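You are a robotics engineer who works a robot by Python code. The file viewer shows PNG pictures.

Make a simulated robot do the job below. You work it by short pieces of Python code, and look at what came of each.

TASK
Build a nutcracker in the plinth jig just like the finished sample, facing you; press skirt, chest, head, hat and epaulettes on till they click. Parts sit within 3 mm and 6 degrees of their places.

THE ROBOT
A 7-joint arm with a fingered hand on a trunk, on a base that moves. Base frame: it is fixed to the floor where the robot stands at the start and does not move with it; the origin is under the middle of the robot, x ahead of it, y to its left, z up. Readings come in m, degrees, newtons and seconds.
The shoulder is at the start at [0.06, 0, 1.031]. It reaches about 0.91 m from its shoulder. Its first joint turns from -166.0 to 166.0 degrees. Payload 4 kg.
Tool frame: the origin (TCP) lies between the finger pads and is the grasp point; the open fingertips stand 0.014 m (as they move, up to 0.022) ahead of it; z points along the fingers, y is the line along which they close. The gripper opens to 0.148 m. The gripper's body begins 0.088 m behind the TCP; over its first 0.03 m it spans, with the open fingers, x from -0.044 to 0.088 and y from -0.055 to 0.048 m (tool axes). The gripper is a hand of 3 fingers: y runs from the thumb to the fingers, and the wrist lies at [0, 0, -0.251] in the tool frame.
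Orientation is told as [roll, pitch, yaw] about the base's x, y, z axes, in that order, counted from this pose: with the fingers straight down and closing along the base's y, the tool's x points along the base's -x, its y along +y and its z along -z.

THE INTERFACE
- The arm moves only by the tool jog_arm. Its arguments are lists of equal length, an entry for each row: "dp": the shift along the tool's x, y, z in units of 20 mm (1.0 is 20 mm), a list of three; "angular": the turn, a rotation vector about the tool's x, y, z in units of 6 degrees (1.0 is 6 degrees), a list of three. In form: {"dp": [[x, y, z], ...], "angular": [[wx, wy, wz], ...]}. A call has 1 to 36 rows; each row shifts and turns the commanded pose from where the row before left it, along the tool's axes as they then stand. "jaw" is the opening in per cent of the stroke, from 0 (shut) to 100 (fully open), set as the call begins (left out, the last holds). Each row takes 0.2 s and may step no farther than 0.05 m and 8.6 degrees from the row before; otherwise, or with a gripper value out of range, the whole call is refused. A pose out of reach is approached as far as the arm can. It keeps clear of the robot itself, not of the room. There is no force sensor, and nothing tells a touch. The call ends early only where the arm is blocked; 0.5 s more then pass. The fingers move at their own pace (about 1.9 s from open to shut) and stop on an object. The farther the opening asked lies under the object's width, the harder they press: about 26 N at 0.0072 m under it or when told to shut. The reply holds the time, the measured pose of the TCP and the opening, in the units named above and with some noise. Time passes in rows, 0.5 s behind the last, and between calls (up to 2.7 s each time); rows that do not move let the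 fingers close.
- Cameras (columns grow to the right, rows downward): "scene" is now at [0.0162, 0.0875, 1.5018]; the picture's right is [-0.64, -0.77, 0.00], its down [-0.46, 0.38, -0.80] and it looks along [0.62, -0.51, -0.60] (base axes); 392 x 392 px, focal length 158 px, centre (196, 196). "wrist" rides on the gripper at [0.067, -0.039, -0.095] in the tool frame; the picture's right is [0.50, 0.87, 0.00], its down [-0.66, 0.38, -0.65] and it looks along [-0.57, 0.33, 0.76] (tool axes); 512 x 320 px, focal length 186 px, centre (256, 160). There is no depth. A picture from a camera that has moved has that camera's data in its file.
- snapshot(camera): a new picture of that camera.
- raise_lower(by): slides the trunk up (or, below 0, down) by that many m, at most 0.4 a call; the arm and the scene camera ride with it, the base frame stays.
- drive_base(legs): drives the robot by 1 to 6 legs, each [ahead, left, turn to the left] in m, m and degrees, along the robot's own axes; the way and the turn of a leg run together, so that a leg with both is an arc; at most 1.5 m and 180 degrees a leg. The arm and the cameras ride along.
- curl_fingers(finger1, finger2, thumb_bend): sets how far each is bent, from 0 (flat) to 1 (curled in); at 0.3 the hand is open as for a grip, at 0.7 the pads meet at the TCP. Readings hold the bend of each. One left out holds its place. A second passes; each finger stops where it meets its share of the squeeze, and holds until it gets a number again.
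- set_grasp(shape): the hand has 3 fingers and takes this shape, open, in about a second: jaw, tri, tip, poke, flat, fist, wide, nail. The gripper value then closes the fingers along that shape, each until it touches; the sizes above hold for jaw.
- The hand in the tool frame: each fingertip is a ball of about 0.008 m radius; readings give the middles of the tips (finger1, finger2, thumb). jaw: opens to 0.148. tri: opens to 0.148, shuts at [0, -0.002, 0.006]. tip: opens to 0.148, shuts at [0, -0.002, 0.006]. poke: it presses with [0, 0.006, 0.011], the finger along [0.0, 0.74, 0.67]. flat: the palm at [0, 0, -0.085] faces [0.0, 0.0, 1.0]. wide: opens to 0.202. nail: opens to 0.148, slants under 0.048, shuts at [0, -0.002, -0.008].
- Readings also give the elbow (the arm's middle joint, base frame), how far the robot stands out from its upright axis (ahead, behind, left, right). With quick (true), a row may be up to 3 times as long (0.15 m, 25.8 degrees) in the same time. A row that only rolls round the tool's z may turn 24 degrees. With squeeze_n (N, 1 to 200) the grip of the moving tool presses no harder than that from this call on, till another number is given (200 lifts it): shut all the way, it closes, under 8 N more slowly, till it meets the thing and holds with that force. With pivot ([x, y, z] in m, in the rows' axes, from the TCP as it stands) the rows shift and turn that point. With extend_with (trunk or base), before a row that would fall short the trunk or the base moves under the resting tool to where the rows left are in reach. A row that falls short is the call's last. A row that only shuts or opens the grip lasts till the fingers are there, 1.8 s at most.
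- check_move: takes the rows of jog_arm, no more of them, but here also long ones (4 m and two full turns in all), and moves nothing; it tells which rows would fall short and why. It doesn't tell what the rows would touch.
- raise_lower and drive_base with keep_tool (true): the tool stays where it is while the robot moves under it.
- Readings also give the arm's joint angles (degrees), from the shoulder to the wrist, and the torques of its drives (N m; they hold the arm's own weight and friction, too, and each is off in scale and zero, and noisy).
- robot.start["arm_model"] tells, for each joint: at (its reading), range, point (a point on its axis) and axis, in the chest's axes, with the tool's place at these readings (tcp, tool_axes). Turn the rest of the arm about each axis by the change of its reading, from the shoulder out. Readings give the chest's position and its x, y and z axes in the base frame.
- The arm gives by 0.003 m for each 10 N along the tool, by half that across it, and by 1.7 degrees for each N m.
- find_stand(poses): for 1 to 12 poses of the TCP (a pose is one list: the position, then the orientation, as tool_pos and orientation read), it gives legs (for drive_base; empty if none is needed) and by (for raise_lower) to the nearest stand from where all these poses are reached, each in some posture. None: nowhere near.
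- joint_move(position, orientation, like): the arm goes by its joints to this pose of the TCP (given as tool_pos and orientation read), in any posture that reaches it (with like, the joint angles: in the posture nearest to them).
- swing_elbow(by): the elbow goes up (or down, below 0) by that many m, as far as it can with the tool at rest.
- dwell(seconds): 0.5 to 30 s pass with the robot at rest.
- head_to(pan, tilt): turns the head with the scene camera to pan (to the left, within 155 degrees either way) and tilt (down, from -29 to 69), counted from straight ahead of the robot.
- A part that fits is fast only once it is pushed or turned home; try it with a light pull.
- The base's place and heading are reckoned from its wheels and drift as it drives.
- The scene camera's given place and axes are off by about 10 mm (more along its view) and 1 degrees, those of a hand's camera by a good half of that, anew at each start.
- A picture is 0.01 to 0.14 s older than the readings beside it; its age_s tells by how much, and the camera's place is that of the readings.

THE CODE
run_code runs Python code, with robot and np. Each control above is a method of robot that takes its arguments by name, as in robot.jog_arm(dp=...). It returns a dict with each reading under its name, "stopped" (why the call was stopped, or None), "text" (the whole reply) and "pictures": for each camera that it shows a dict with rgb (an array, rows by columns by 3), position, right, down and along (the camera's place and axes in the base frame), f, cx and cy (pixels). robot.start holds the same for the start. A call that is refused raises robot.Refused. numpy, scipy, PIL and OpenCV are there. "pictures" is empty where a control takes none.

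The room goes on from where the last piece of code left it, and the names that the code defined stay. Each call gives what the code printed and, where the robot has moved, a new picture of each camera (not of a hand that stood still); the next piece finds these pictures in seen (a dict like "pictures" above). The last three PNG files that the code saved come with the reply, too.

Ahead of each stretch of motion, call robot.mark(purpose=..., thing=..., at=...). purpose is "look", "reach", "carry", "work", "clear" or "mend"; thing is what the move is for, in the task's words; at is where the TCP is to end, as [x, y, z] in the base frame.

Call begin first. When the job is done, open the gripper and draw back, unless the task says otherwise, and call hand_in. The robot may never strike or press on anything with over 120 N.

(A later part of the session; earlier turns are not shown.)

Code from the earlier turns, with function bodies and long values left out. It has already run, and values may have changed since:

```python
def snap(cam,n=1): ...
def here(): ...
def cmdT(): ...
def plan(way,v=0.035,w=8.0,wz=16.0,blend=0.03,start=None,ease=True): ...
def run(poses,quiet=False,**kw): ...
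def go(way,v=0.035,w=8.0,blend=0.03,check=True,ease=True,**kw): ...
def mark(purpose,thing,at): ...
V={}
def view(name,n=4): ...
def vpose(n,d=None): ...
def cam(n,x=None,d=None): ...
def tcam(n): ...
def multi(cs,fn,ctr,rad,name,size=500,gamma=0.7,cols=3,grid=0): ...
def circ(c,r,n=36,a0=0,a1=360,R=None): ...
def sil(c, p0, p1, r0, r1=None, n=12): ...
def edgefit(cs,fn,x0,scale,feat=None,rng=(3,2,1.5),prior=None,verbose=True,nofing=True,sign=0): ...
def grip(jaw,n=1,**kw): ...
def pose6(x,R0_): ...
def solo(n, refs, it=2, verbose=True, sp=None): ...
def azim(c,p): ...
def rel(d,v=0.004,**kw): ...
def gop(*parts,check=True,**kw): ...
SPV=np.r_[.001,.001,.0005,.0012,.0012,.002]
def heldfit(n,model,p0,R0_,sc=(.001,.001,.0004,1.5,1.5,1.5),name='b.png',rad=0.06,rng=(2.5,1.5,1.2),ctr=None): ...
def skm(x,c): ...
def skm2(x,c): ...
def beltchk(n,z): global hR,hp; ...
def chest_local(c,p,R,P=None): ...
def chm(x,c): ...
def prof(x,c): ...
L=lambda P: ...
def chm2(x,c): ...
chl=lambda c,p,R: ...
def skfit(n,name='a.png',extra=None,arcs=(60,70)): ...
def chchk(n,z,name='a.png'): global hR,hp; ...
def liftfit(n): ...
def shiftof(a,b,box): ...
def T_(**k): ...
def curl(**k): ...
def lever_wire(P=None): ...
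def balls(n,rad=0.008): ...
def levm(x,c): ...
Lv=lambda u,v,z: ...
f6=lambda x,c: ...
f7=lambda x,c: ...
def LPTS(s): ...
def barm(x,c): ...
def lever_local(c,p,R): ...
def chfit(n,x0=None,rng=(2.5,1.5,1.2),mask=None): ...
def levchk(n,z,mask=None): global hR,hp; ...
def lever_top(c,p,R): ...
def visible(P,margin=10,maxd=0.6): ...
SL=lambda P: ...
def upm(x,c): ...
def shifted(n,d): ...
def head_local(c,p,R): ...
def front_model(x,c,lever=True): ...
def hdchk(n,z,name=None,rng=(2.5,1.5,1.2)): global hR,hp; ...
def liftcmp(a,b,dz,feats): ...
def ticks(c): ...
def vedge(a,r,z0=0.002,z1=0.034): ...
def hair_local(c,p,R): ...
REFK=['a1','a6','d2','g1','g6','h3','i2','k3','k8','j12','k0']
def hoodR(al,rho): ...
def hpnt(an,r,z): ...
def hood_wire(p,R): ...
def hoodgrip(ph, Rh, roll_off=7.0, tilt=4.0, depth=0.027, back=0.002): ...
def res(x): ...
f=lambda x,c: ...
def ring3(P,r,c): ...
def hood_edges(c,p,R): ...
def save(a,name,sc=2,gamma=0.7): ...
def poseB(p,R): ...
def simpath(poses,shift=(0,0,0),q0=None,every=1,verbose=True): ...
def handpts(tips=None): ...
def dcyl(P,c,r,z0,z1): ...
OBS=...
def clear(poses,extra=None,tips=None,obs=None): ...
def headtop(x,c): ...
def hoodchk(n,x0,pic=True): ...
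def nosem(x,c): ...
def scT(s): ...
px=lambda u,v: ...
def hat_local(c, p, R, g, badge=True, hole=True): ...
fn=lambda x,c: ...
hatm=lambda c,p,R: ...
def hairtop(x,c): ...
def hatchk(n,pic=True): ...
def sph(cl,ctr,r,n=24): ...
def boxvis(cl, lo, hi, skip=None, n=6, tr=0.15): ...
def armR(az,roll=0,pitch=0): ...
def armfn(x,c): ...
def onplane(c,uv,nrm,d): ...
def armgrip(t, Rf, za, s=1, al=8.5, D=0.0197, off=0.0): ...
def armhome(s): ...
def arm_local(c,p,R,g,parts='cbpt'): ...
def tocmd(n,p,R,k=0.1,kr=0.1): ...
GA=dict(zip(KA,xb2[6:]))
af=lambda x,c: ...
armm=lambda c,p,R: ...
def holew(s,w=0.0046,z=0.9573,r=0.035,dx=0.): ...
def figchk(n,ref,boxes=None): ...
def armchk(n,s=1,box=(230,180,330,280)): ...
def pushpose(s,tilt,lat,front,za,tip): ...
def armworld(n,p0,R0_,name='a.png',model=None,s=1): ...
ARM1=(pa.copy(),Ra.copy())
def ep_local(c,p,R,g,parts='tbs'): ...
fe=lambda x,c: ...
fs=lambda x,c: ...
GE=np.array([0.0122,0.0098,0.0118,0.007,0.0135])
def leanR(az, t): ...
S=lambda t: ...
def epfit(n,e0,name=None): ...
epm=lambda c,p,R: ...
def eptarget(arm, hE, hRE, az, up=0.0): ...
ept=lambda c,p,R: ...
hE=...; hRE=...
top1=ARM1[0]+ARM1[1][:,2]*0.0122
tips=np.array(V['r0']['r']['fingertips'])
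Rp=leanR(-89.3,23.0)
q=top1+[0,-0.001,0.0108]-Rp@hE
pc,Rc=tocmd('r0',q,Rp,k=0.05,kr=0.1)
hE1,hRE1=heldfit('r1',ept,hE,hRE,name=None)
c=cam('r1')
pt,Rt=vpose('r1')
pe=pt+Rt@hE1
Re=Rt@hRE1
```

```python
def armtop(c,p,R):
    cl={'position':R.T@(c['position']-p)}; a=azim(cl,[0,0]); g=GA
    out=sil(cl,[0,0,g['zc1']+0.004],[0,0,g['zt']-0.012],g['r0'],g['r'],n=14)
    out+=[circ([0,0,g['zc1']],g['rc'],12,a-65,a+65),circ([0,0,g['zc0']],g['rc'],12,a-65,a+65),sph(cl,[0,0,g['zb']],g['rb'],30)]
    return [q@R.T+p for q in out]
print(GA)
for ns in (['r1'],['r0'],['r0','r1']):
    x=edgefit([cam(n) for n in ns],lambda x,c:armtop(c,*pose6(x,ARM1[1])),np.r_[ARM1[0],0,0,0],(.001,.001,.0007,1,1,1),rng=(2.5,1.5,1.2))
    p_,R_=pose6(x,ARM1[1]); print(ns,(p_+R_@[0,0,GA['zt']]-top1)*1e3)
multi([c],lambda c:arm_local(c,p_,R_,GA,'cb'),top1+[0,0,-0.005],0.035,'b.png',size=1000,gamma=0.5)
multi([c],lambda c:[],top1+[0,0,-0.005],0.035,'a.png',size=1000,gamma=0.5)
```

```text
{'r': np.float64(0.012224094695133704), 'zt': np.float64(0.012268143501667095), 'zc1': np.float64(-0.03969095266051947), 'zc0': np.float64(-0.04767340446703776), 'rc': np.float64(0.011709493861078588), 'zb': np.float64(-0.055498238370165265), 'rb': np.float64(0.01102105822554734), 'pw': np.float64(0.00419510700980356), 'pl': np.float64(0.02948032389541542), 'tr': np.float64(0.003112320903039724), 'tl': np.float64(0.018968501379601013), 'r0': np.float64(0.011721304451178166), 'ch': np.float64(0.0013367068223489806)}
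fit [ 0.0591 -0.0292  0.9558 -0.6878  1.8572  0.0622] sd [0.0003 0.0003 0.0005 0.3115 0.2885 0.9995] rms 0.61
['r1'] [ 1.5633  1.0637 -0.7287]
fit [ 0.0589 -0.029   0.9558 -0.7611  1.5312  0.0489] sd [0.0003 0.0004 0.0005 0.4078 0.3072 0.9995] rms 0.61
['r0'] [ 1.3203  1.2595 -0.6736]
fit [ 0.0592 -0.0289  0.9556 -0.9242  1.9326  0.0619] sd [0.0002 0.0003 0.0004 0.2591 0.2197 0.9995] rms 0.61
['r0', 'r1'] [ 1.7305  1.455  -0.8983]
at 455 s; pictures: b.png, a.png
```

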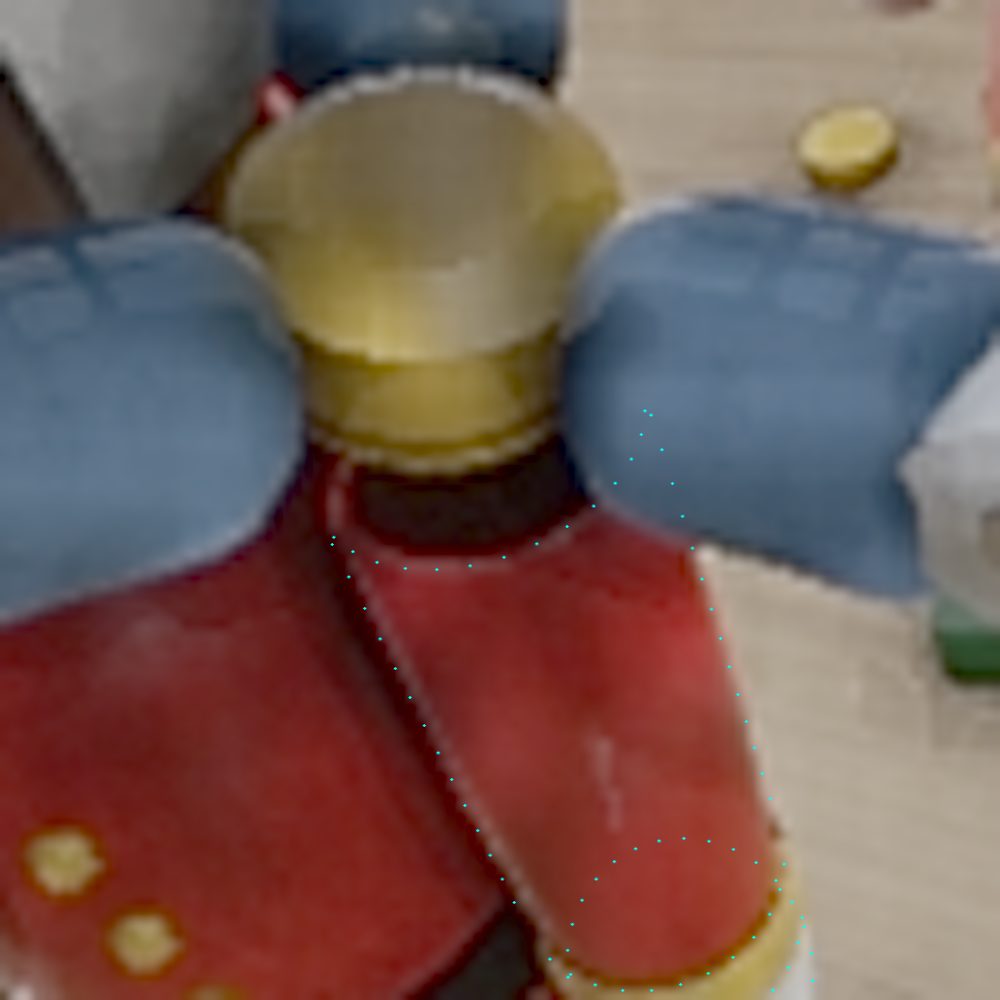

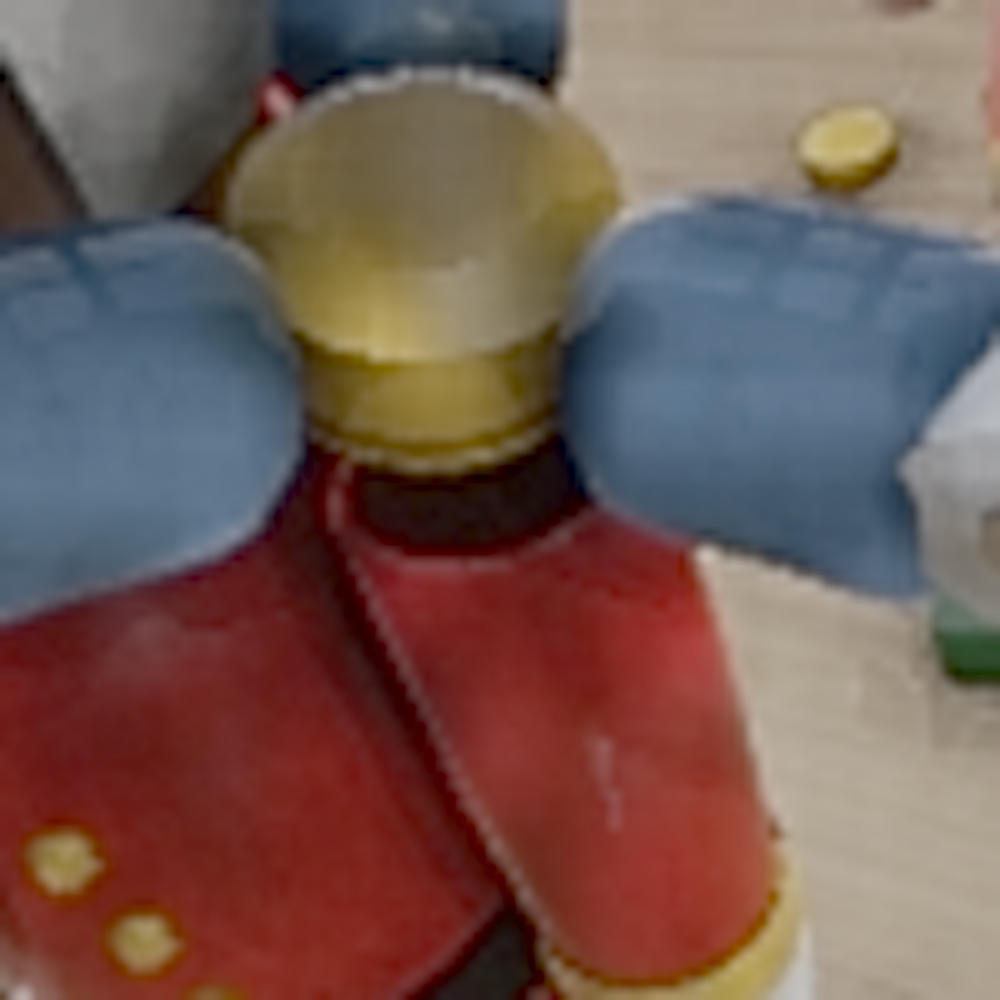

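```python
def eprel(n,top,ARM,hE_,name='b.png',refs=None):
    solo(n,REFK+['n5','n10','o6','o11','p9','r0'] if refs is None else refs,sp=SPV*3,verbose=False); print('d',np.round(V[n]['d'][:3]*1e3,1))
    h,hR=heldfit(n,ept,hE_,hRE,name=None)
    c=cam(n); pt,Rt=vpose(n)
    x=edgefit([c],lambda x,c:armtop(c,*pose6(x,ARM[1])),np.r_[ARM[0],0,0,0],(.001,.001,.0003,.7,.7,.7),rng=(2.5,1.5,1.2)); p_,R_=pose6(x,ARM[1])
    t_=p_+R_@[0,0,GA['zt']]; ray=t_-c['position']; t_=t_+ray*(top[2]-t_[2])/ray[2]
    ray=h-tcam(n)['position']; h=h+ray*(hE_[2]-h[2])/ray[2]
    pe=pt+Rt@h; Re=Rt@hR
    print('arm top vs nominal',np.round((t_-top)*1e3,2),'| hand',np.round(h*1e3,2),'| ep base - arm top',np.round((pe-t_)*1e3,2),'tilt',np.round(np.degrees(np.arccos(Re[2,2])),1))
    multi([c],lambda c:ep_local(c,pe,Re,GE,'tbs')+arm_local(c,p_,R_,GA,'cb'),top+[0,0,0],0.04,name,size=900,gamma=0.55)
    return pe-t_
hEm=np.array([-0.0005,-0.0016,-0.0024])
print(eprel('r1',top1,ARM1,hEm))
rel([0.0012,0.0021,-0.0046],v=0.003)
view('r2'); d=eprel('r2',top1,ARM1,hEm)
```

```text
d [-2.9  0.4 -0.1]
fit [-0.0002 -0.0018 -0.0026  0.748  -0.6898 -0.0515] sd [0.0003 0.0002 0.0003 0.7477 0.5934 1.4924] rms 0.58
fit [ 0.0587 -0.0296  0.9564 -0.4762  1.6386  0.0571] sd [0.0002 0.0003 0.0003 0.2991 0.2775 0.6996] rms 0.65
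arm top vs nominal [1.   0.49 0.  ] | hand [-0.39 -1.72 -2.4 ] | ep base - arm top [-1.35 -2.25 13.32] tilt 19.8
[-0.0014 -0.0023  0.0133]
t 456.3 T [ 0.0609 -0.0305  0.9756] rpy [22.9 -0.2  1.3] phi 31.3 err mm [ 1.   4.9 -2.9] deg [ 0.32 -0.4   0.47] w 0.022 stop None
  q [-83.9, -41.7, -117.8, 107.5, -19.5, 66.9, -117.0] tau [-0.21, 15.76, 2.79, -4.3, 0.23, 0.19, -0.04] bend [0.71, 0.71, 0.56]
r2 mount [ 0.0671 -0.0388 -0.0938] [-36.97 -21.37  57.47] | vs cmd [ 0.066  -0.0365 -0.0888] [-37.43 -21.18  56.93]
d [-2.4  1.4  0.8]
fit [-0.0001 -0.0018 -0.0027  1.1157 -0.6079 -0.0732] sd [0.0003 0.0002 0.0003 0.8095 0.6512 1.4931] rms 0.56
fit [ 0.0587 -0.0296  0.9564 -0.4293  1.5048  0.0515] sd [0.0002 0.0003 0.0003 0.3163 0.2825 0.6996] rms 0.7
arm top vs nominal [1.05 0.53 0.  ] | hand [-0.37 -1.63 -2.4 ] | ep base - arm top [ 0.05 -1.21  8.57] tilt 19.5
at 456 s; pictures: scene, wrist, b.png
```

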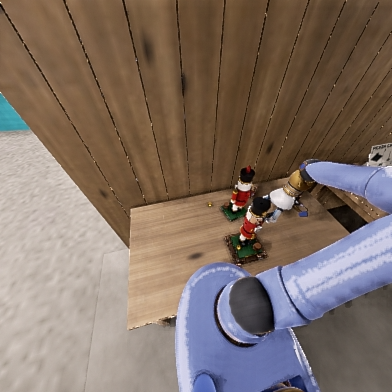

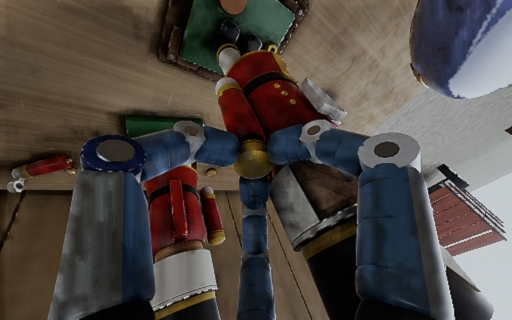

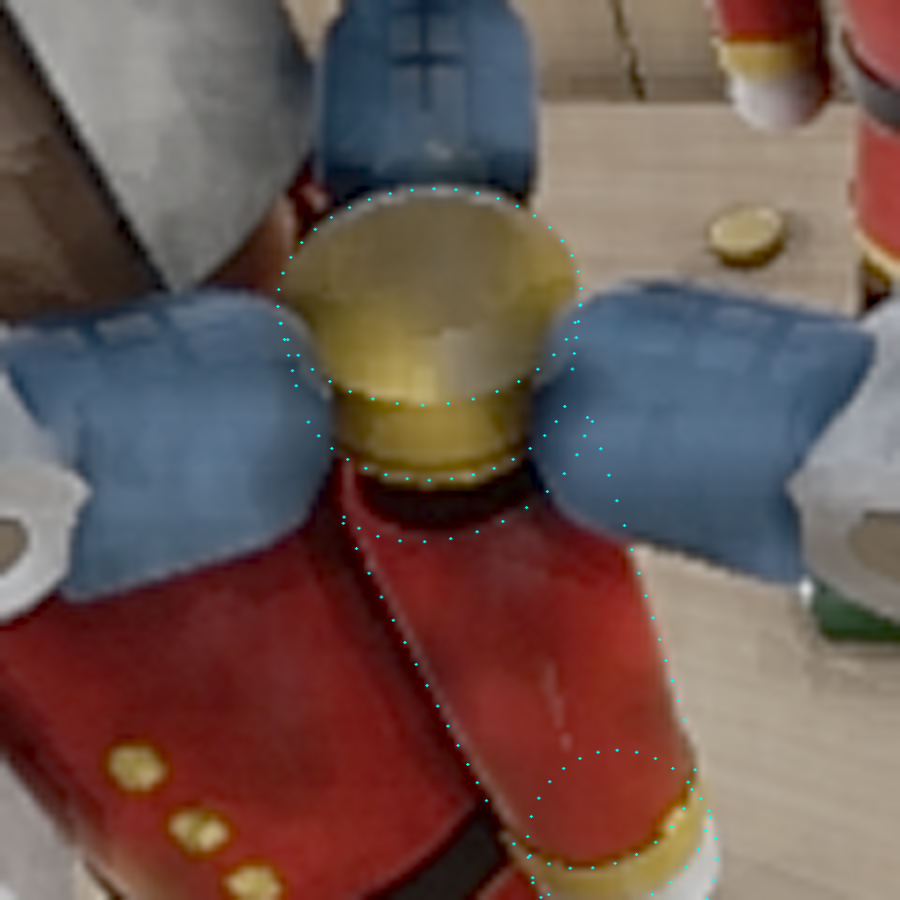

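```python
p0=cmdT()[0]
go([(p0+[0,0.0016,-0.0012],None),(p0+[0,0.0019,-0.0043],None)],v=0.0018,blend=0.001)
view('r3'); d=eprel('r3',top1,ARM1,hEm)
```

```text
t 457.4 T [ 0.0621 -0.0297  0.9703] rpy [22.9 -0.2  1.3] phi 31.3 err mm [ 2.2  3.8 -3.9] deg [ 0.32 -0.4   0.47] w 0.022 stop None
  q [-84.2, -42.0, -118.1, 108.0, -19.8, 66.1, -116.5] tau [-0.21, 17.01, 3.16, -4.17, 0.39, 0.33, -0.03] bend [0.71, 0.71, 0.56]
r3 mount [ 0.0672 -0.037  -0.0952] [-37.03 -21.38  57.36] | vs cmd [ 0.0649 -0.0362 -0.0897] [-37.49 -21.19  56.81]
d [-2.8  2.2  0.3]
fit [-0.0003 -0.0017 -0.0026  0.6238 -0.4264 -0.0909] sd [0.0003 0.0002 0.0003 0.8541 0.61   1.4929] rms 0.58
fit [ 0.0587 -0.0296  0.9565 -0.4108  1.501   0.0524] sd [0.0002 0.0003 0.0003 0.3176 0.2771 0.6996] rms 0.64
arm top vs nominal [1.05 0.52 0.  ] | hand [-0.45 -1.64 -2.4 ] | ep base - arm top [0.92 0.97 3.86] tilt 20.0
at 457 s; pictures: scene, wrist, b.png
```

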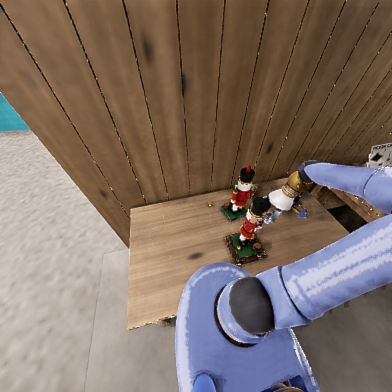

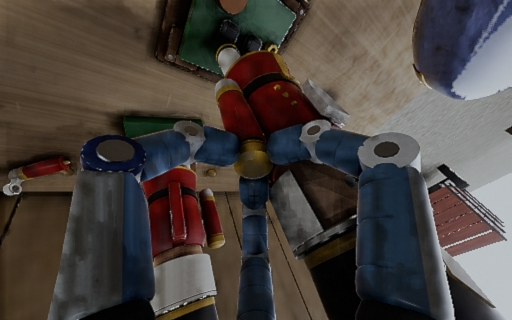

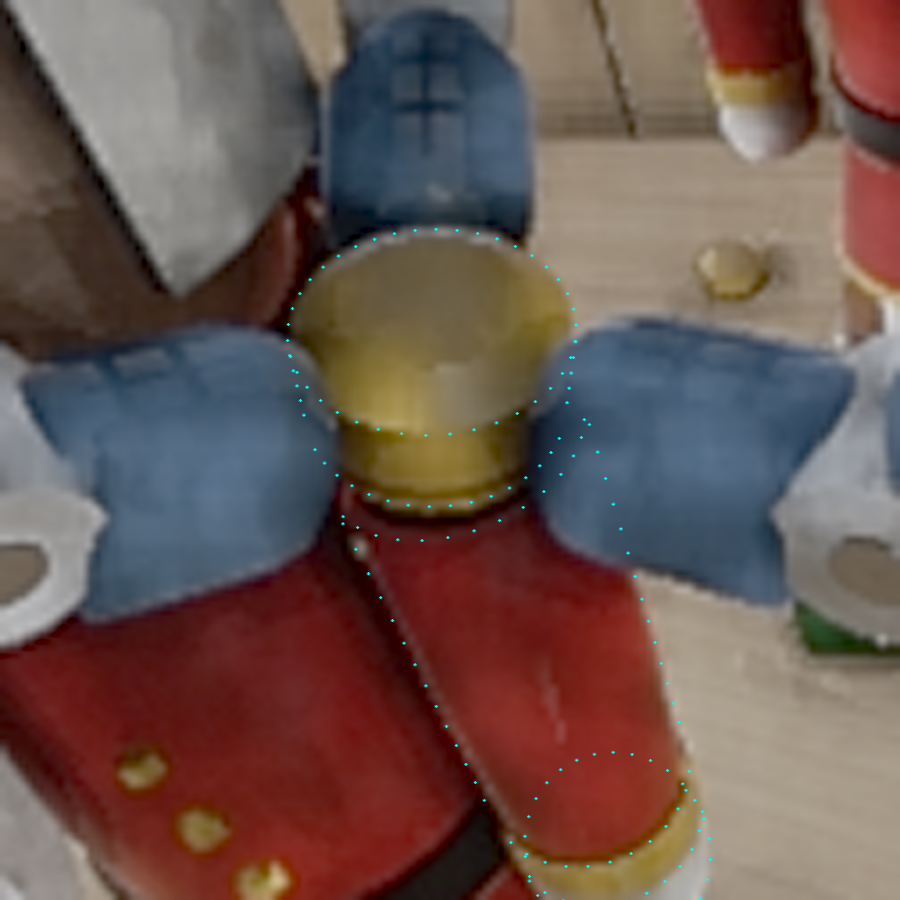

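```python
mark('clear','epaulette',here()[0])
grip(21,n=2)
view('r4'); solo('r4',REFK+['n5','n10','o6','o11','p9','r0'],sp=SPV*3,verbose=False)
c=cam('r4'); t_=top1+[0.001,0.0005,0]
x=edgefit([c],lambda x,c:ep_local(c,*pose6(x,np.eye(3)),GE,'tbs'),np.r_[t_+[0,0,0.002],0,0,0],(.0004,.0004,.003,8,8,1),rng=(3.5,2,1.2)); pe,Re=pose6(x,np.eye(3))
print((pe-t_)*1e3,np.degrees(np.arccos(Re[2,2])),Re[:,2])
multi([c],lambda c:ep_local(c,pe,Re,GE,'tbs')+arm_local(c,ARM1[0]+[0.001,0.0005,0],ARM1[1],GA,'cb'),top1,0.04,'b.png',size=900,gamma=0.55)
```

```text
t 458.8 T [ 0.0621 -0.0294  0.9705] rpy [22.9 -0.2  1.3] phi 31.3 err mm [ 2.2  4.1 -3.7] deg [ 0.32 -0.4   0.47] w 0.0308 stop None
  q [-84.2, -42.0, -118.0, 108.1, -19.8, 66.1, -116.5] tau [-0.08, 16.41, 3.0, -4.48, 0.32, 0.31, -0.02] bend [0.67, 0.66, 0.55]
  tips [[0.0201, 0.0121, -0.0082], [-0.0196, 0.0105, -0.0088], [0.0001, -0.0238, -0.0083]]
r4 mount [ 0.0672 -0.037  -0.0953] [-37.02 -21.38  57.35] | vs cmd [ 0.0649 -0.036  -0.0898] [-37.48 -21.2   56.8 ]
fit [ 0.0588 -0.0303  0.969   2.0188 -0.4341 -0.0016] sd [0.0002 0.0002 0.0002 0.5176 0.697  1.    ] rms 0.63
[ 0.0572 -0.1297  0.2684] 2.064978484590057 [-0.0076 -0.0352  0.9994]
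at 459 s; pictures: scene, wrist, b.png
```

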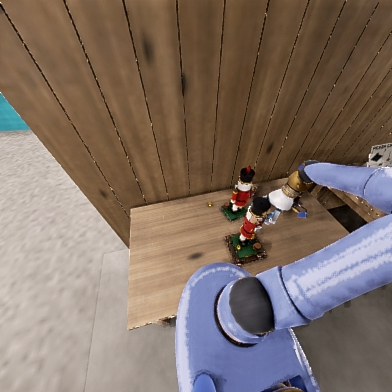

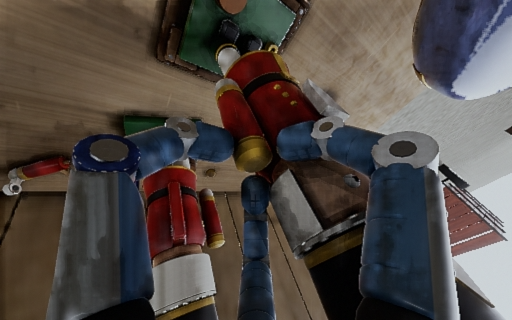

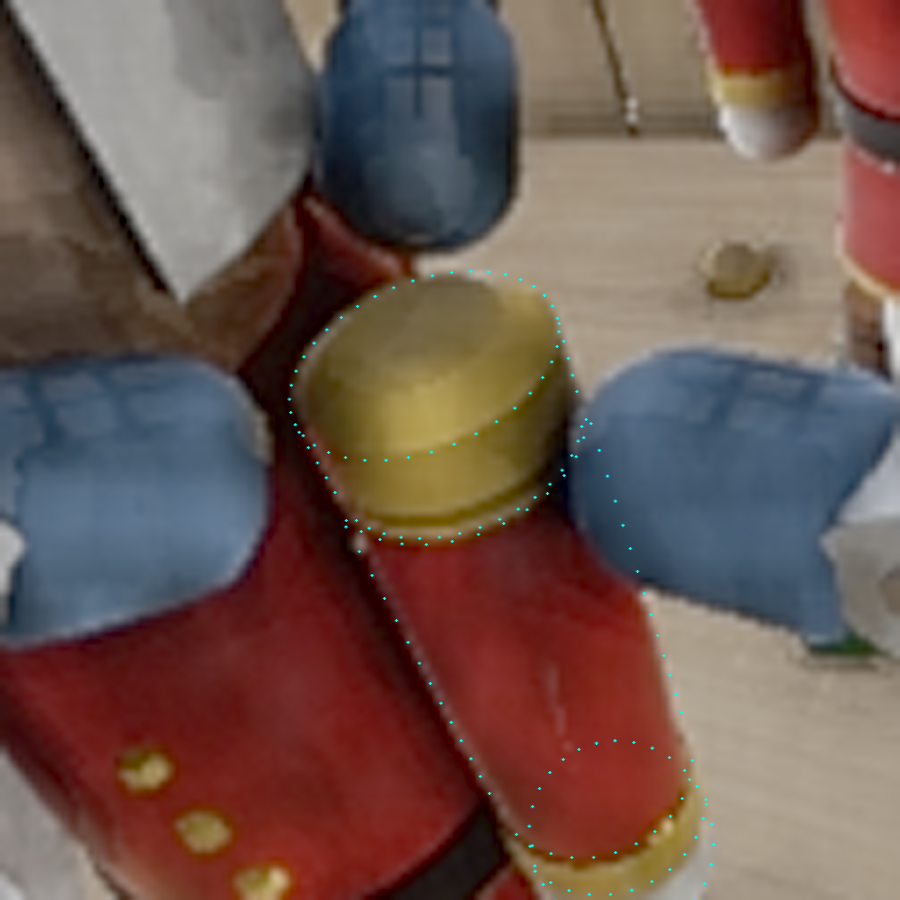

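```python
EP1=t_.copy()
tipsP=np.array([[0.007,0.004,0.006],[-0.007,0.004,0.006],[0,-0.036,0.006]])
pt,Rt=vpose('r4')
q=EP1+[0,-0.001,0.0135+0.0075+0.006]-Rt@np.array([0,0.004,0.006])
print(q,pt)
clear([(q,Rt),(q-[0,0,0.01],Rt)],tips=tipsP)
mark('reach','epaulette',q)
rel(q-pt+[0,-0.001,0],v=0.012,squeeze_n=60)
curl(finger1=0.70,finger2=0.70,thumb_bend=0.55)
def eppress(n,EP,name='b.png',refs=None,s=1):
    solo(n,REFK+['n5','n10','o6','o11','p9','r0'] if refs is None else refs,sp=SPV*3,verbose=False); print('d',np.round(V[n]['d'][:3]*1e3,1))
    c=cam(n); pt,Rt=vpose(n); W=np.array(V[n]['r']['fingertips'])@Rt.T+pt
    print('tips rel ep base',np.round((W-EP)*1e3,1).tolist(),'cmd',np.round((cmdT()[0]-pt)*1e3,1))
    A=ARM1 if s==1 else ARM2
    multi([c],lambda c:ep_local(c,EP,np.eye(3),GE,'tbs')+arm_local(c,A[0]+[0.001,0.0005,0]*np.array(s==1),A[1],GA,'cb')+[sph(c,t,0.008) for t in W[:2]],EP,0.045,name,size=900,gamma=0.55)
    return W
view('r5'); W=eppress('r5',EP1)
```

```text
[ 0.0588 -0.0371  0.9998] [ 0.0592 -0.0266  0.9712]
   body (0.0058, 1, [0.007, 0.004, 0.006])
   head (0.0056, 0, [0.007, 0.004, 0.006])
   beard (0.0284, 1, [0.021, 0.012, -0.012])
   handle (0.0286, 1, [-0.021, 0.012, -0.012])
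   sample (0.0827, 1, [-0.035, 0.02, -0.035])
   sample top (0.1069, 0, [-0.035, 0.02, -0.035])
   hat (0.0096, 0, [0.025, 0.015, -0.02])
   arm1 (-0.0002, 1, [0.007, 0.004, 0.006])
   jig (0.1913, 1, [0.0, -0.036, 0.006])
t 460.1 T [ 0.0608 -0.041   0.9988] rpy [22.9 -0.2  1.3] phi 31.3 err mm [ 1.2  4.1 -4. ] deg [ 0.32 -0.4   0.47] w 0.0311 stop None
  q [-83.2, -40.1, -116.8, 104.5, -17.8, 70.8, -118.2] tau [-0.42, 15.73, 2.86, -4.87, 0.29, 0.37, -0.03] bend [0.67, 0.66, 0.55]
t 461.4 T [ 0.0608 -0.0409  0.9986] rpy [22.9 -0.2  1.3] phi 31.3 err mm [ 1.3  4.2 -4.2] deg [ 0.32 -0.4   0.47] w 0.0122 stop None
  q [-83.2, -40.2, -116.9, 104.5, -17.8, 70.8, -118.2] tau [-0.1, 16.34, 2.95, -4.75, 0.3, 0.31, -0.03] bend [0.73, 0.73, 0.56]
  tips [[0.0058, 0.0006, -0.0012], [-0.0065, 0.0016, -0.0009], [-0.0001, -0.0248, -0.0031]] R [ 5.8  6.7 24.8]
r5 mount [ 0.0658 -0.0372 -0.0947] [-36.98 -21.37  57.33] | vs cmd [ 0.0643 -0.0361 -0.0888] [-37.44 -21.18  56.78]
d [-2.3  1.8  1. ]
tips rel ep base [[-5.4, -8.1, 32.2], [6.9, -6.9, 32.4], [1.0, -32.2, 24.1]] cmd [ 0.4 -6.9  3.1]
at 461 s; pictures: scene, wrist, b.png
```

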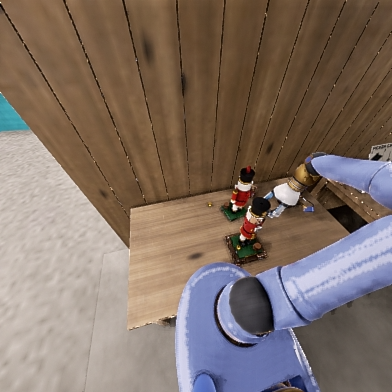

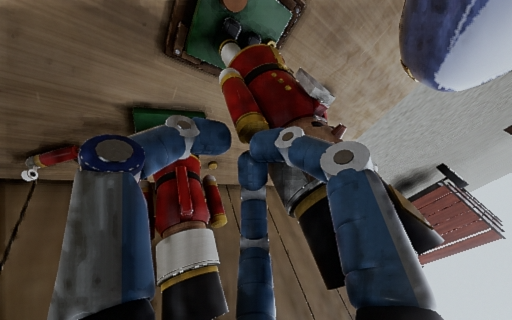

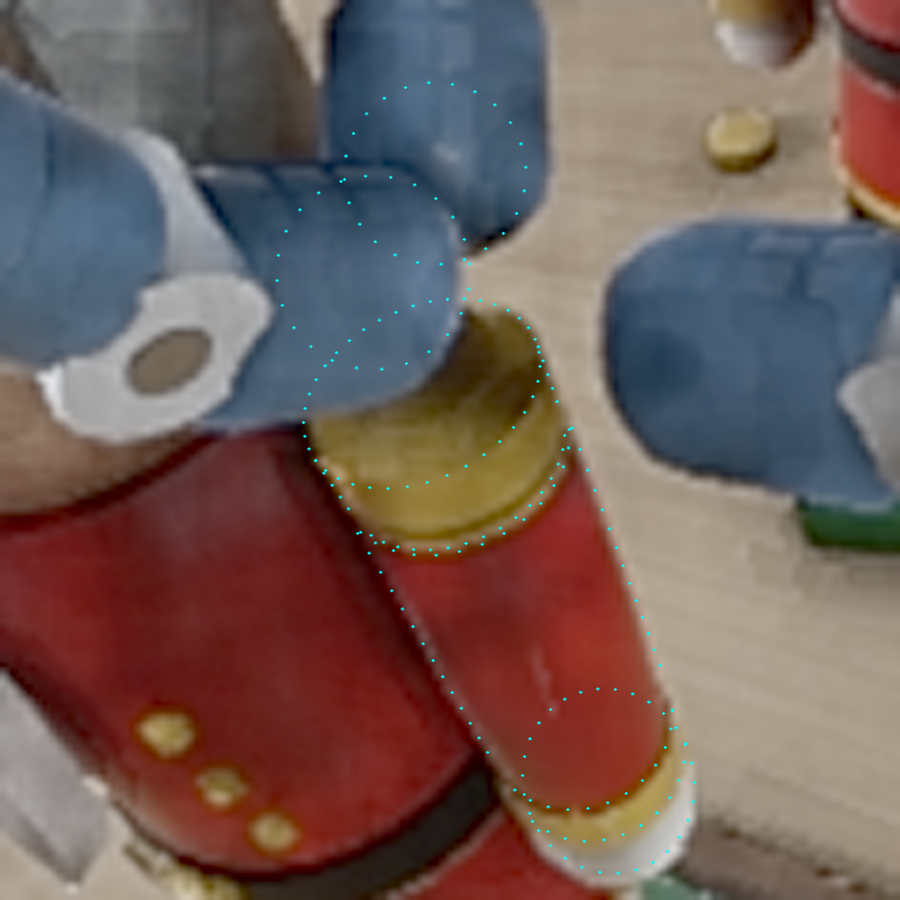

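```python
p0=cmdT()[0]; pt,_=vpose('r5')
mark('work','epaulette',pt+[-0.0008,0.007,-0.012])
gop_=gop
ps=plan([(p0+[-0.001,0.0072,-0.007],None),(p0+[-0.001,0.0072,-0.0100],None)],v=0.004,blend=0.002)
ps+=plan([(p0+[-0.001,0.0072,-0.0152],None)],v=0.0015,start=ps[-1],ease=False)
run(ps)
view('r6'); W=eppress('r6',EP1)
```

```text
t 463.7 T [ 0.06   -0.0342  0.9912] rpy [23.  -0.5  1.2] phi 31.2 err mm [1.4 3.7 3.6] deg [ 0.43 -0.7   0.37] w 0.0258 stop None
  q [-82.7, -40.5, -116.7, 106.3, -18.1, 69.0, -117.8] tau [-0.3, 9.42, 0.25, 1.15, -1.27, 0.11, -0.02] bend [0.69, 0.7, 0.55]
r6 mount [ 0.0679 -0.0365 -0.0947] [-37.03 -21.28  57.44] | vs cmd [ 0.0669 -0.0332 -0.0958] [-37.75 -21.31  56.8 ]
d [-2.5  0.6  0.1]
tips rel ep base [[-9.8, 3.5, 19.4], [4.7, 3.9, 19.1], [-1.2, -33.8, 3.3]] cmd [ 1.5 -5.4 -4.1]
at 464 s; pictures: scene, wrist, b.png
```

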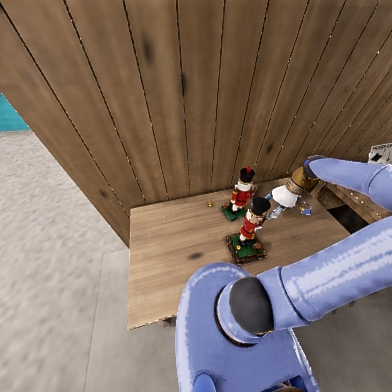

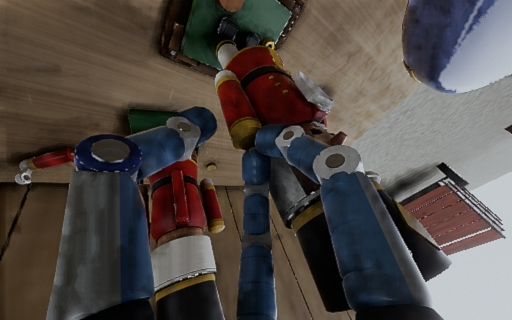

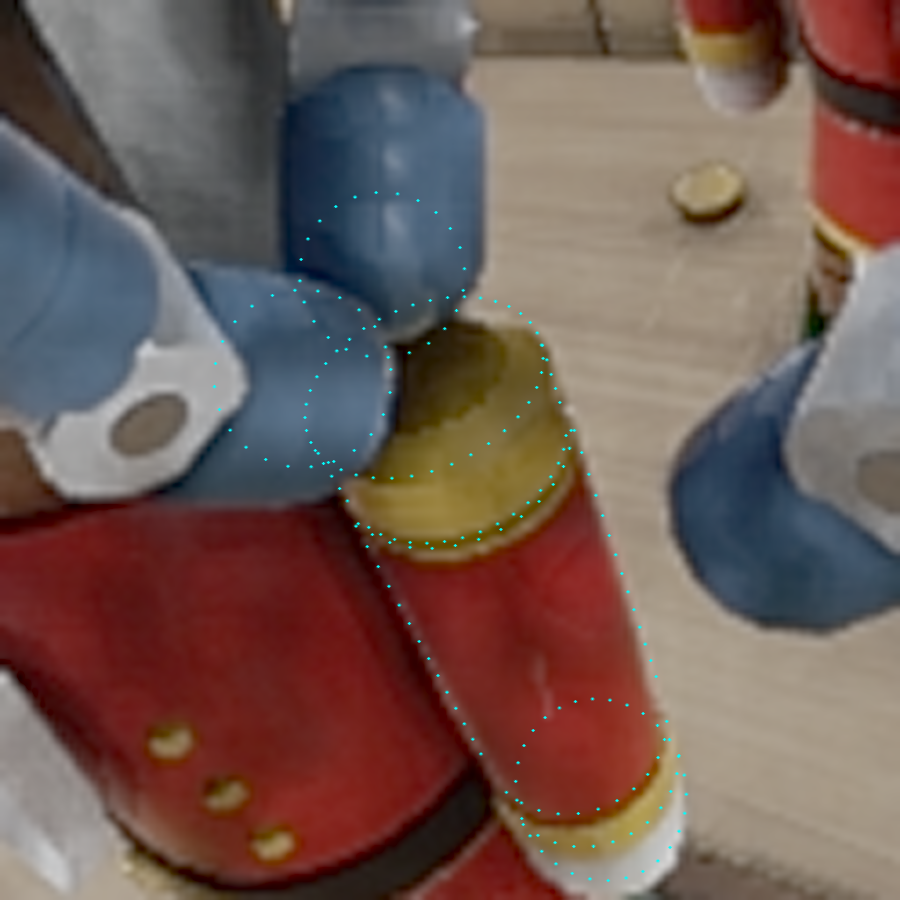

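```python
mark('clear','epaulette',here()[0]+[0,-0.008,0.014])
go([(cmdT()[0]+[0,0,0.009],None),(cmdT()[0]+[0.001,-0.008,0.021],None)],v=0.005,blend=0.003)
view('r7'); W=eppress('r7',EP1)
def epgap(n,ARM,name=None):
    c=cam(n)
    def m(x,c):
        p,R=pose6(x[:6],ARM[1]); cl={'position':R.T@(c['position']-p)}; a=azim(cl,[0,0]); z=GA['zt']+x[6]
        return armtop(c,p,R)+[q@R.T+p for q in [circ([0,0,z],GE[2],16,a-50,a+60)]]
    x=edgefit([c],m,np.r_[ARM[0]+[0.001,0.0005,0],0,0,0,0.0],(.0007,.0007,.0007,1,1,1,.003),rng=(2.5,1.5,1.2))
    if name: multi([c],lambda c:m(x,c),ARM[0]-[0,0,0.02],0.05,name,size=900,gamma=0.55)
    return x
for n in ('r4','r5','r6','r7'): print(n,np.round(epgap(n,ARM1,'a.png')*[1e3,1e3,1e3,1,1,1,1e3],2))
```

```text
t 465.4 T [ 0.0615 -0.0414  1.0067] rpy [23.1  0.   1.2] phi 31.2 err mm [ 2.   4.5 -1.9] deg [ 0.52 -0.2   0.37] w 0.0257 stop None
  q [-82.6, -40.2, -115.8, 104.0, -17.9, 72.0, -117.8] tau [-0.15, 16.51, 3.01, -4.88, 0.34, 0.38, -0.04] bend [0.7, 0.7, 0.55]
r7 mount [ 0.0679 -0.0377 -0.0937] [-36.97 -21.39  57.3 ] | vs cmd [ 0.0657 -0.0357 -0.0899] [-37.52 -21.04  57.01]
d [-2.8  1.9 -0.9]
tips rel ep base [[-8.6, -2.8, 33.2], [7.2, -2.8, 32.8], [-0.1, -40.0, 17.1]] cmd [ 1.3 -7.1  3.2]
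fit [ 0.0592 -0.0294  0.9558 -0.3837  1.8716  0.0652 -0.0003] sd [0.0003 0.0003 0.0005 0.3235 0.2833 0.9994 0.0005] rms 0.58
r4 [ 59.21 -29.37 955.81  -0.38   1.87   0.07  -0.25]
fit [ 0.0591 -0.0294  0.956  -0.4964  1.7508  0.0585 -0.0007] sd [0.0003 0.0003 0.0006 0.3232 0.2806 0.9994 0.0006] rms 0.56
r5 [ 59.11 -29.41 955.98  -0.5    1.75   0.06  -0.7 ]
fit [ 0.0588 -0.0296  0.9555 -0.3215  2.0817  0.0767  0.001 ] sd [0.0003 0.0003 0.0005 0.2937 0.2827 0.9994 0.0006] rms 0.58
r6 [ 58.79 -29.59 955.53  -0.32   2.08   0.08   0.96]
fit [ 0.0587 -0.0295  0.9559 -0.5763  0.9857  0.0258 -0.0024] sd [0.0003 0.0003 0.0006 0.3331 0.2894 0.9994 0.0006] rms 0.55
r7 [ 58.7  -29.47 955.92  -0.58   0.99   0.03  -2.45]
at 465 s; pictures: scene, wrist, b.png, a.png
```

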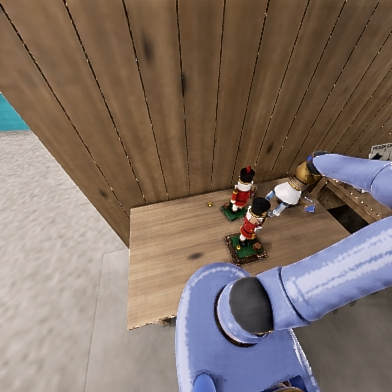

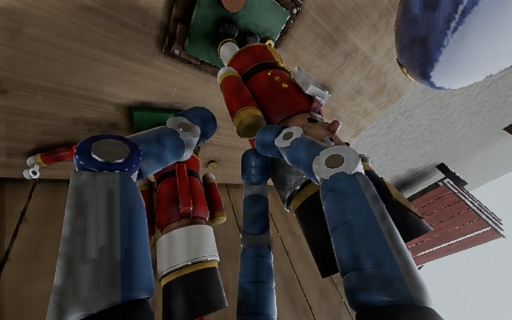

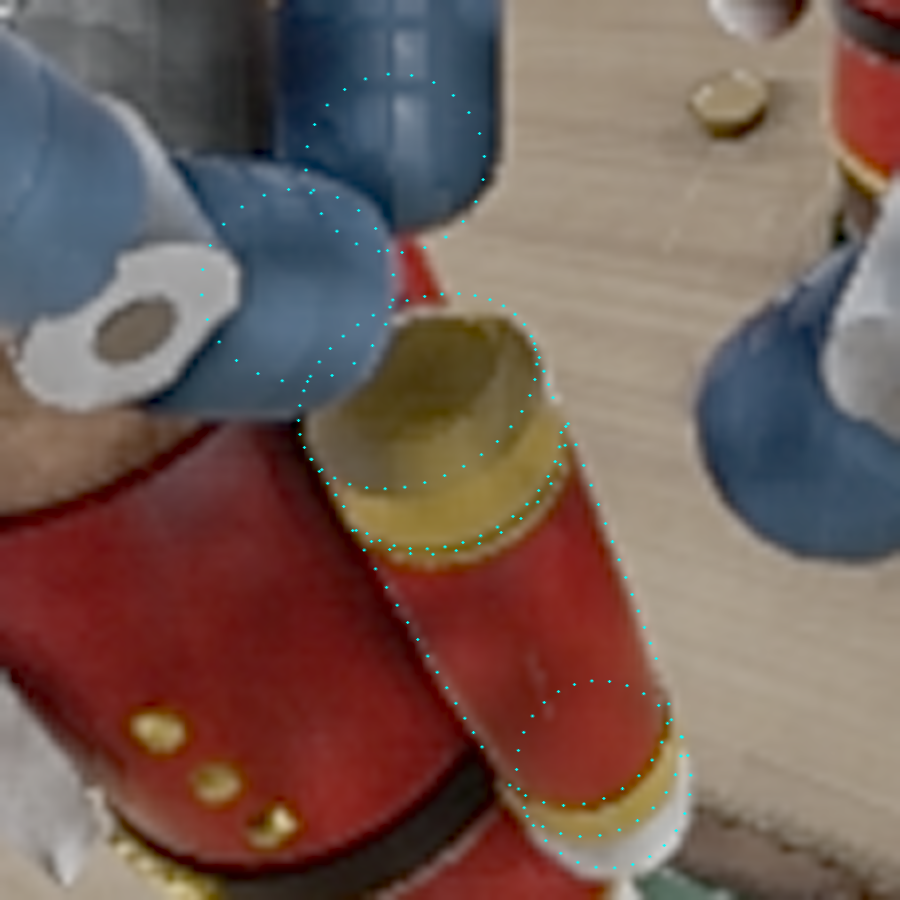

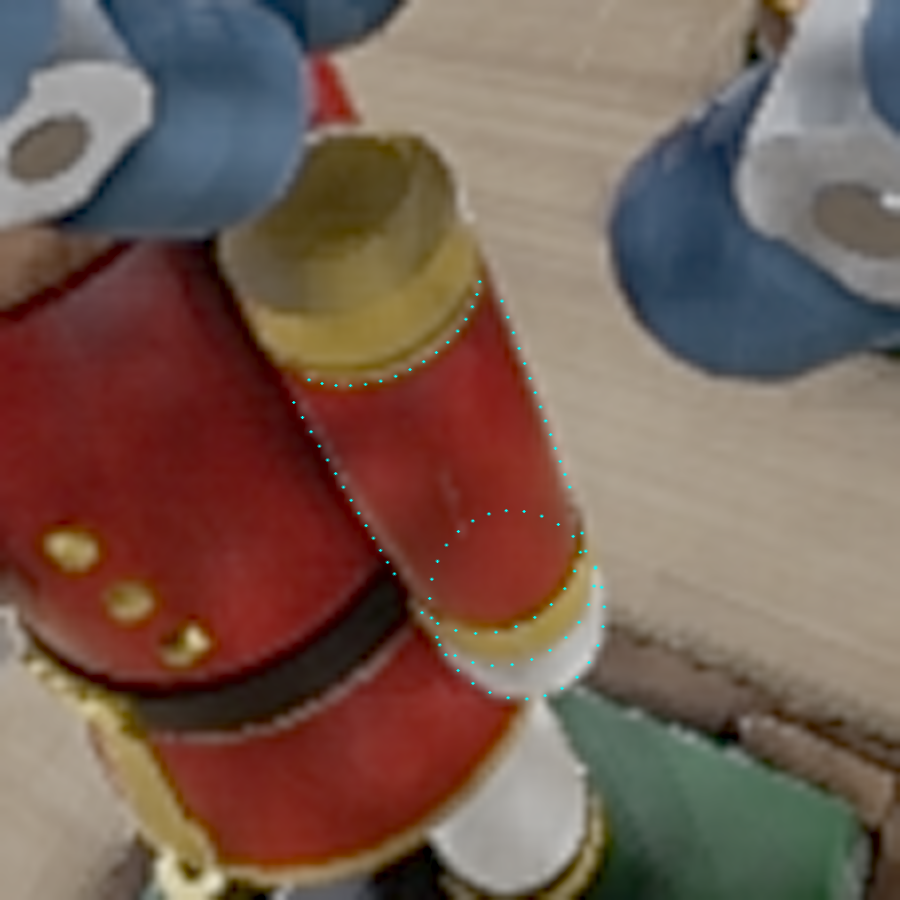

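```python
print(visible([0.36,-0.19,0.755])[:14])
print(visible([0.235,-0.394,0.79])[:10])
print(visible([0.235,-0.46,0.9])[:10])
print(visible([0.355,0.105,0.75])[:10])
p=snap('scene',4); save(p['rgb'],'a.png',3)
```

```text
[(0.276, 'a12'), (0.278, 'a11'), (0.279, 'b7'), (0.283, 'a10'), (0.286, 'a9'), (0.286, 'd5'), (0.286, 'h1'), (0.287, 'g8'), (0.287, 'g9'), (0.287, 'h2'), (0.288, 'g11'), (0.29, 'g7'), (0.291, 'g10'), (0.293, 'm4')]
[(0.156, 'j5'), (0.158, 'j6'), (0.159, 'j3'), (0.159, 'j4'), (0.177, 'j7'), (0.181, 'j2'), (0.205, 'j0'), (0.205, 'j1'), (0.243, 'h1'), (0.243, 'h2')]
[(0.141, 'j7'), (0.161, 'j0'), (0.161, 'j1'), (0.311, 'o6'), (0.319, 'o7'), (0.321, 'o8'), (0.321, 'o9'), (0.397, 'a1'), (0.399, 'c4'), (0.408, 'e4')]
[(0.173, 'l6'), (0.173, 'l7'), (0.198, 'd1'), (0.224, 'b2'), (0.229, 'q7'), (0.231, 'q3'), (0.232, 'q2'), (0.233, 'q4'), (0.234, 'q5'), (0.235, 'c0')]
at 465 s; pictures: a.png
```

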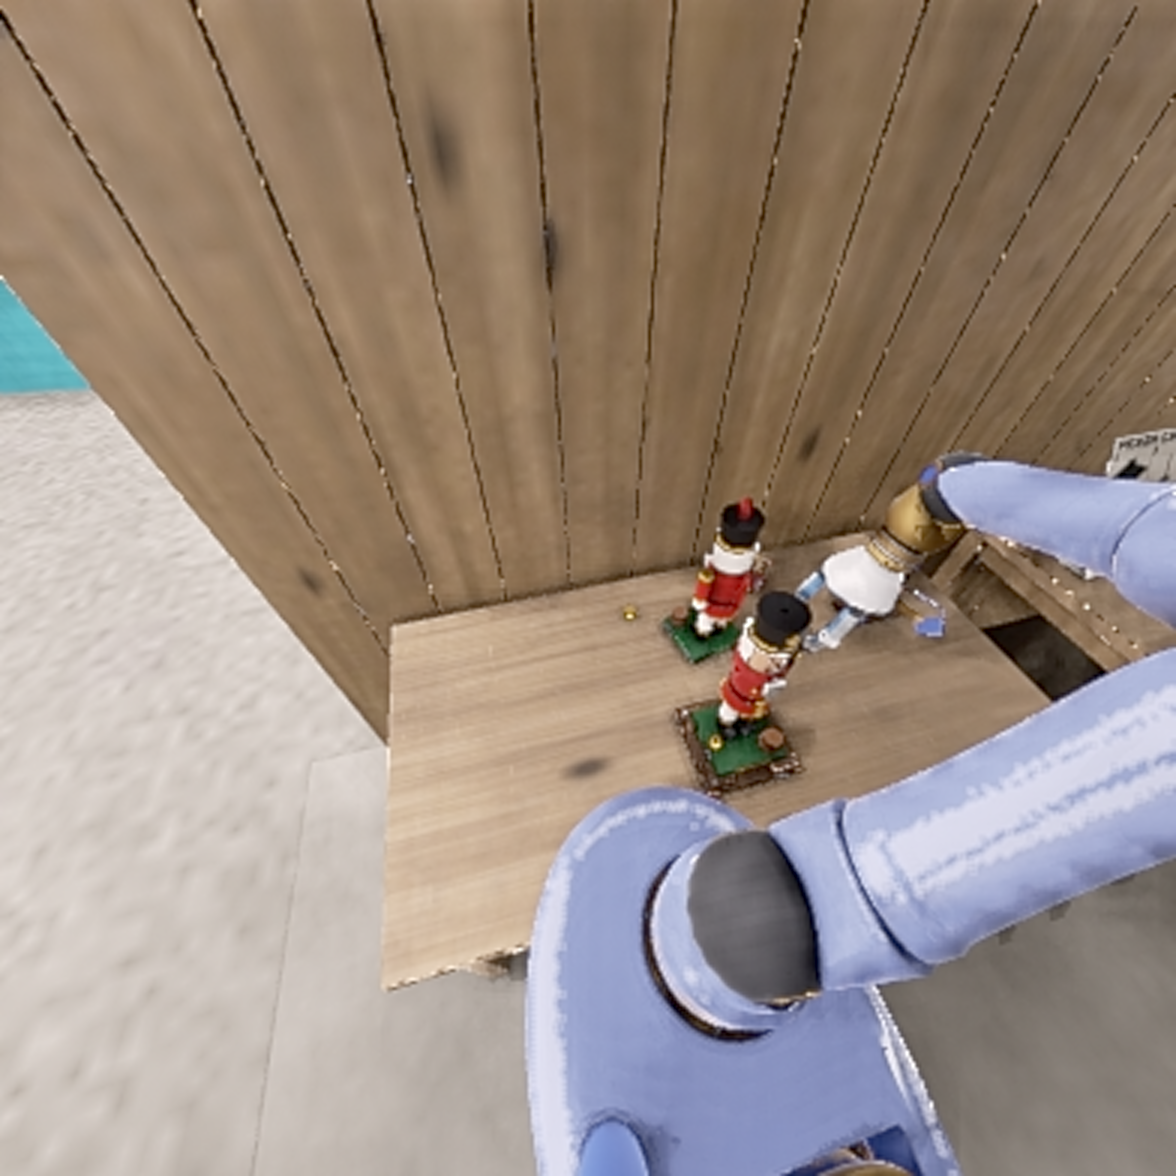

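```python
multi(['a12','b7','d5','h1','g8','m4'],None,[0.36,-0.19,0.76],0.07,'a.png',size=500)
multi(['j5','j7','j0','j2','h1','o6'],None,[0.235,-0.42,0.80],0.11,'b.png',size=500)
print(visible([0.237,0.022,0.9])[:30])
```

```text
[(0.155, 'l5'), (0.175, 'l8'), (0.194, 'e5'), (0.2, 'a7'), (0.209, 'g9'), (0.21, 'g11'), (0.21, 'g8'), (0.212, 'g7'), (0.213, 'g10'), (0.22, 'g6'), (0.229, 'q0'), (0.23, 'g5'), (0.231, 'a6'), (0.238, 'j11'), (0.24, 'c4'), (0.243, 'd4'), (0.246, 'j10'), (0.25, 'c3'), (0.25, 'e4'), (0.25, 'h6'), (0.253, 'e3'), (0.254, 'd3'), (0.254, 'j9'), (0.255, 'c2'), (0.257, 'd2'), (0.273, 'h5'), (0.282, 'g0'), (0.286, 'h4'), (0.289, 'j8'), (0.291, 'r3')]
at 465 s; pictures: a.png, b.png
```

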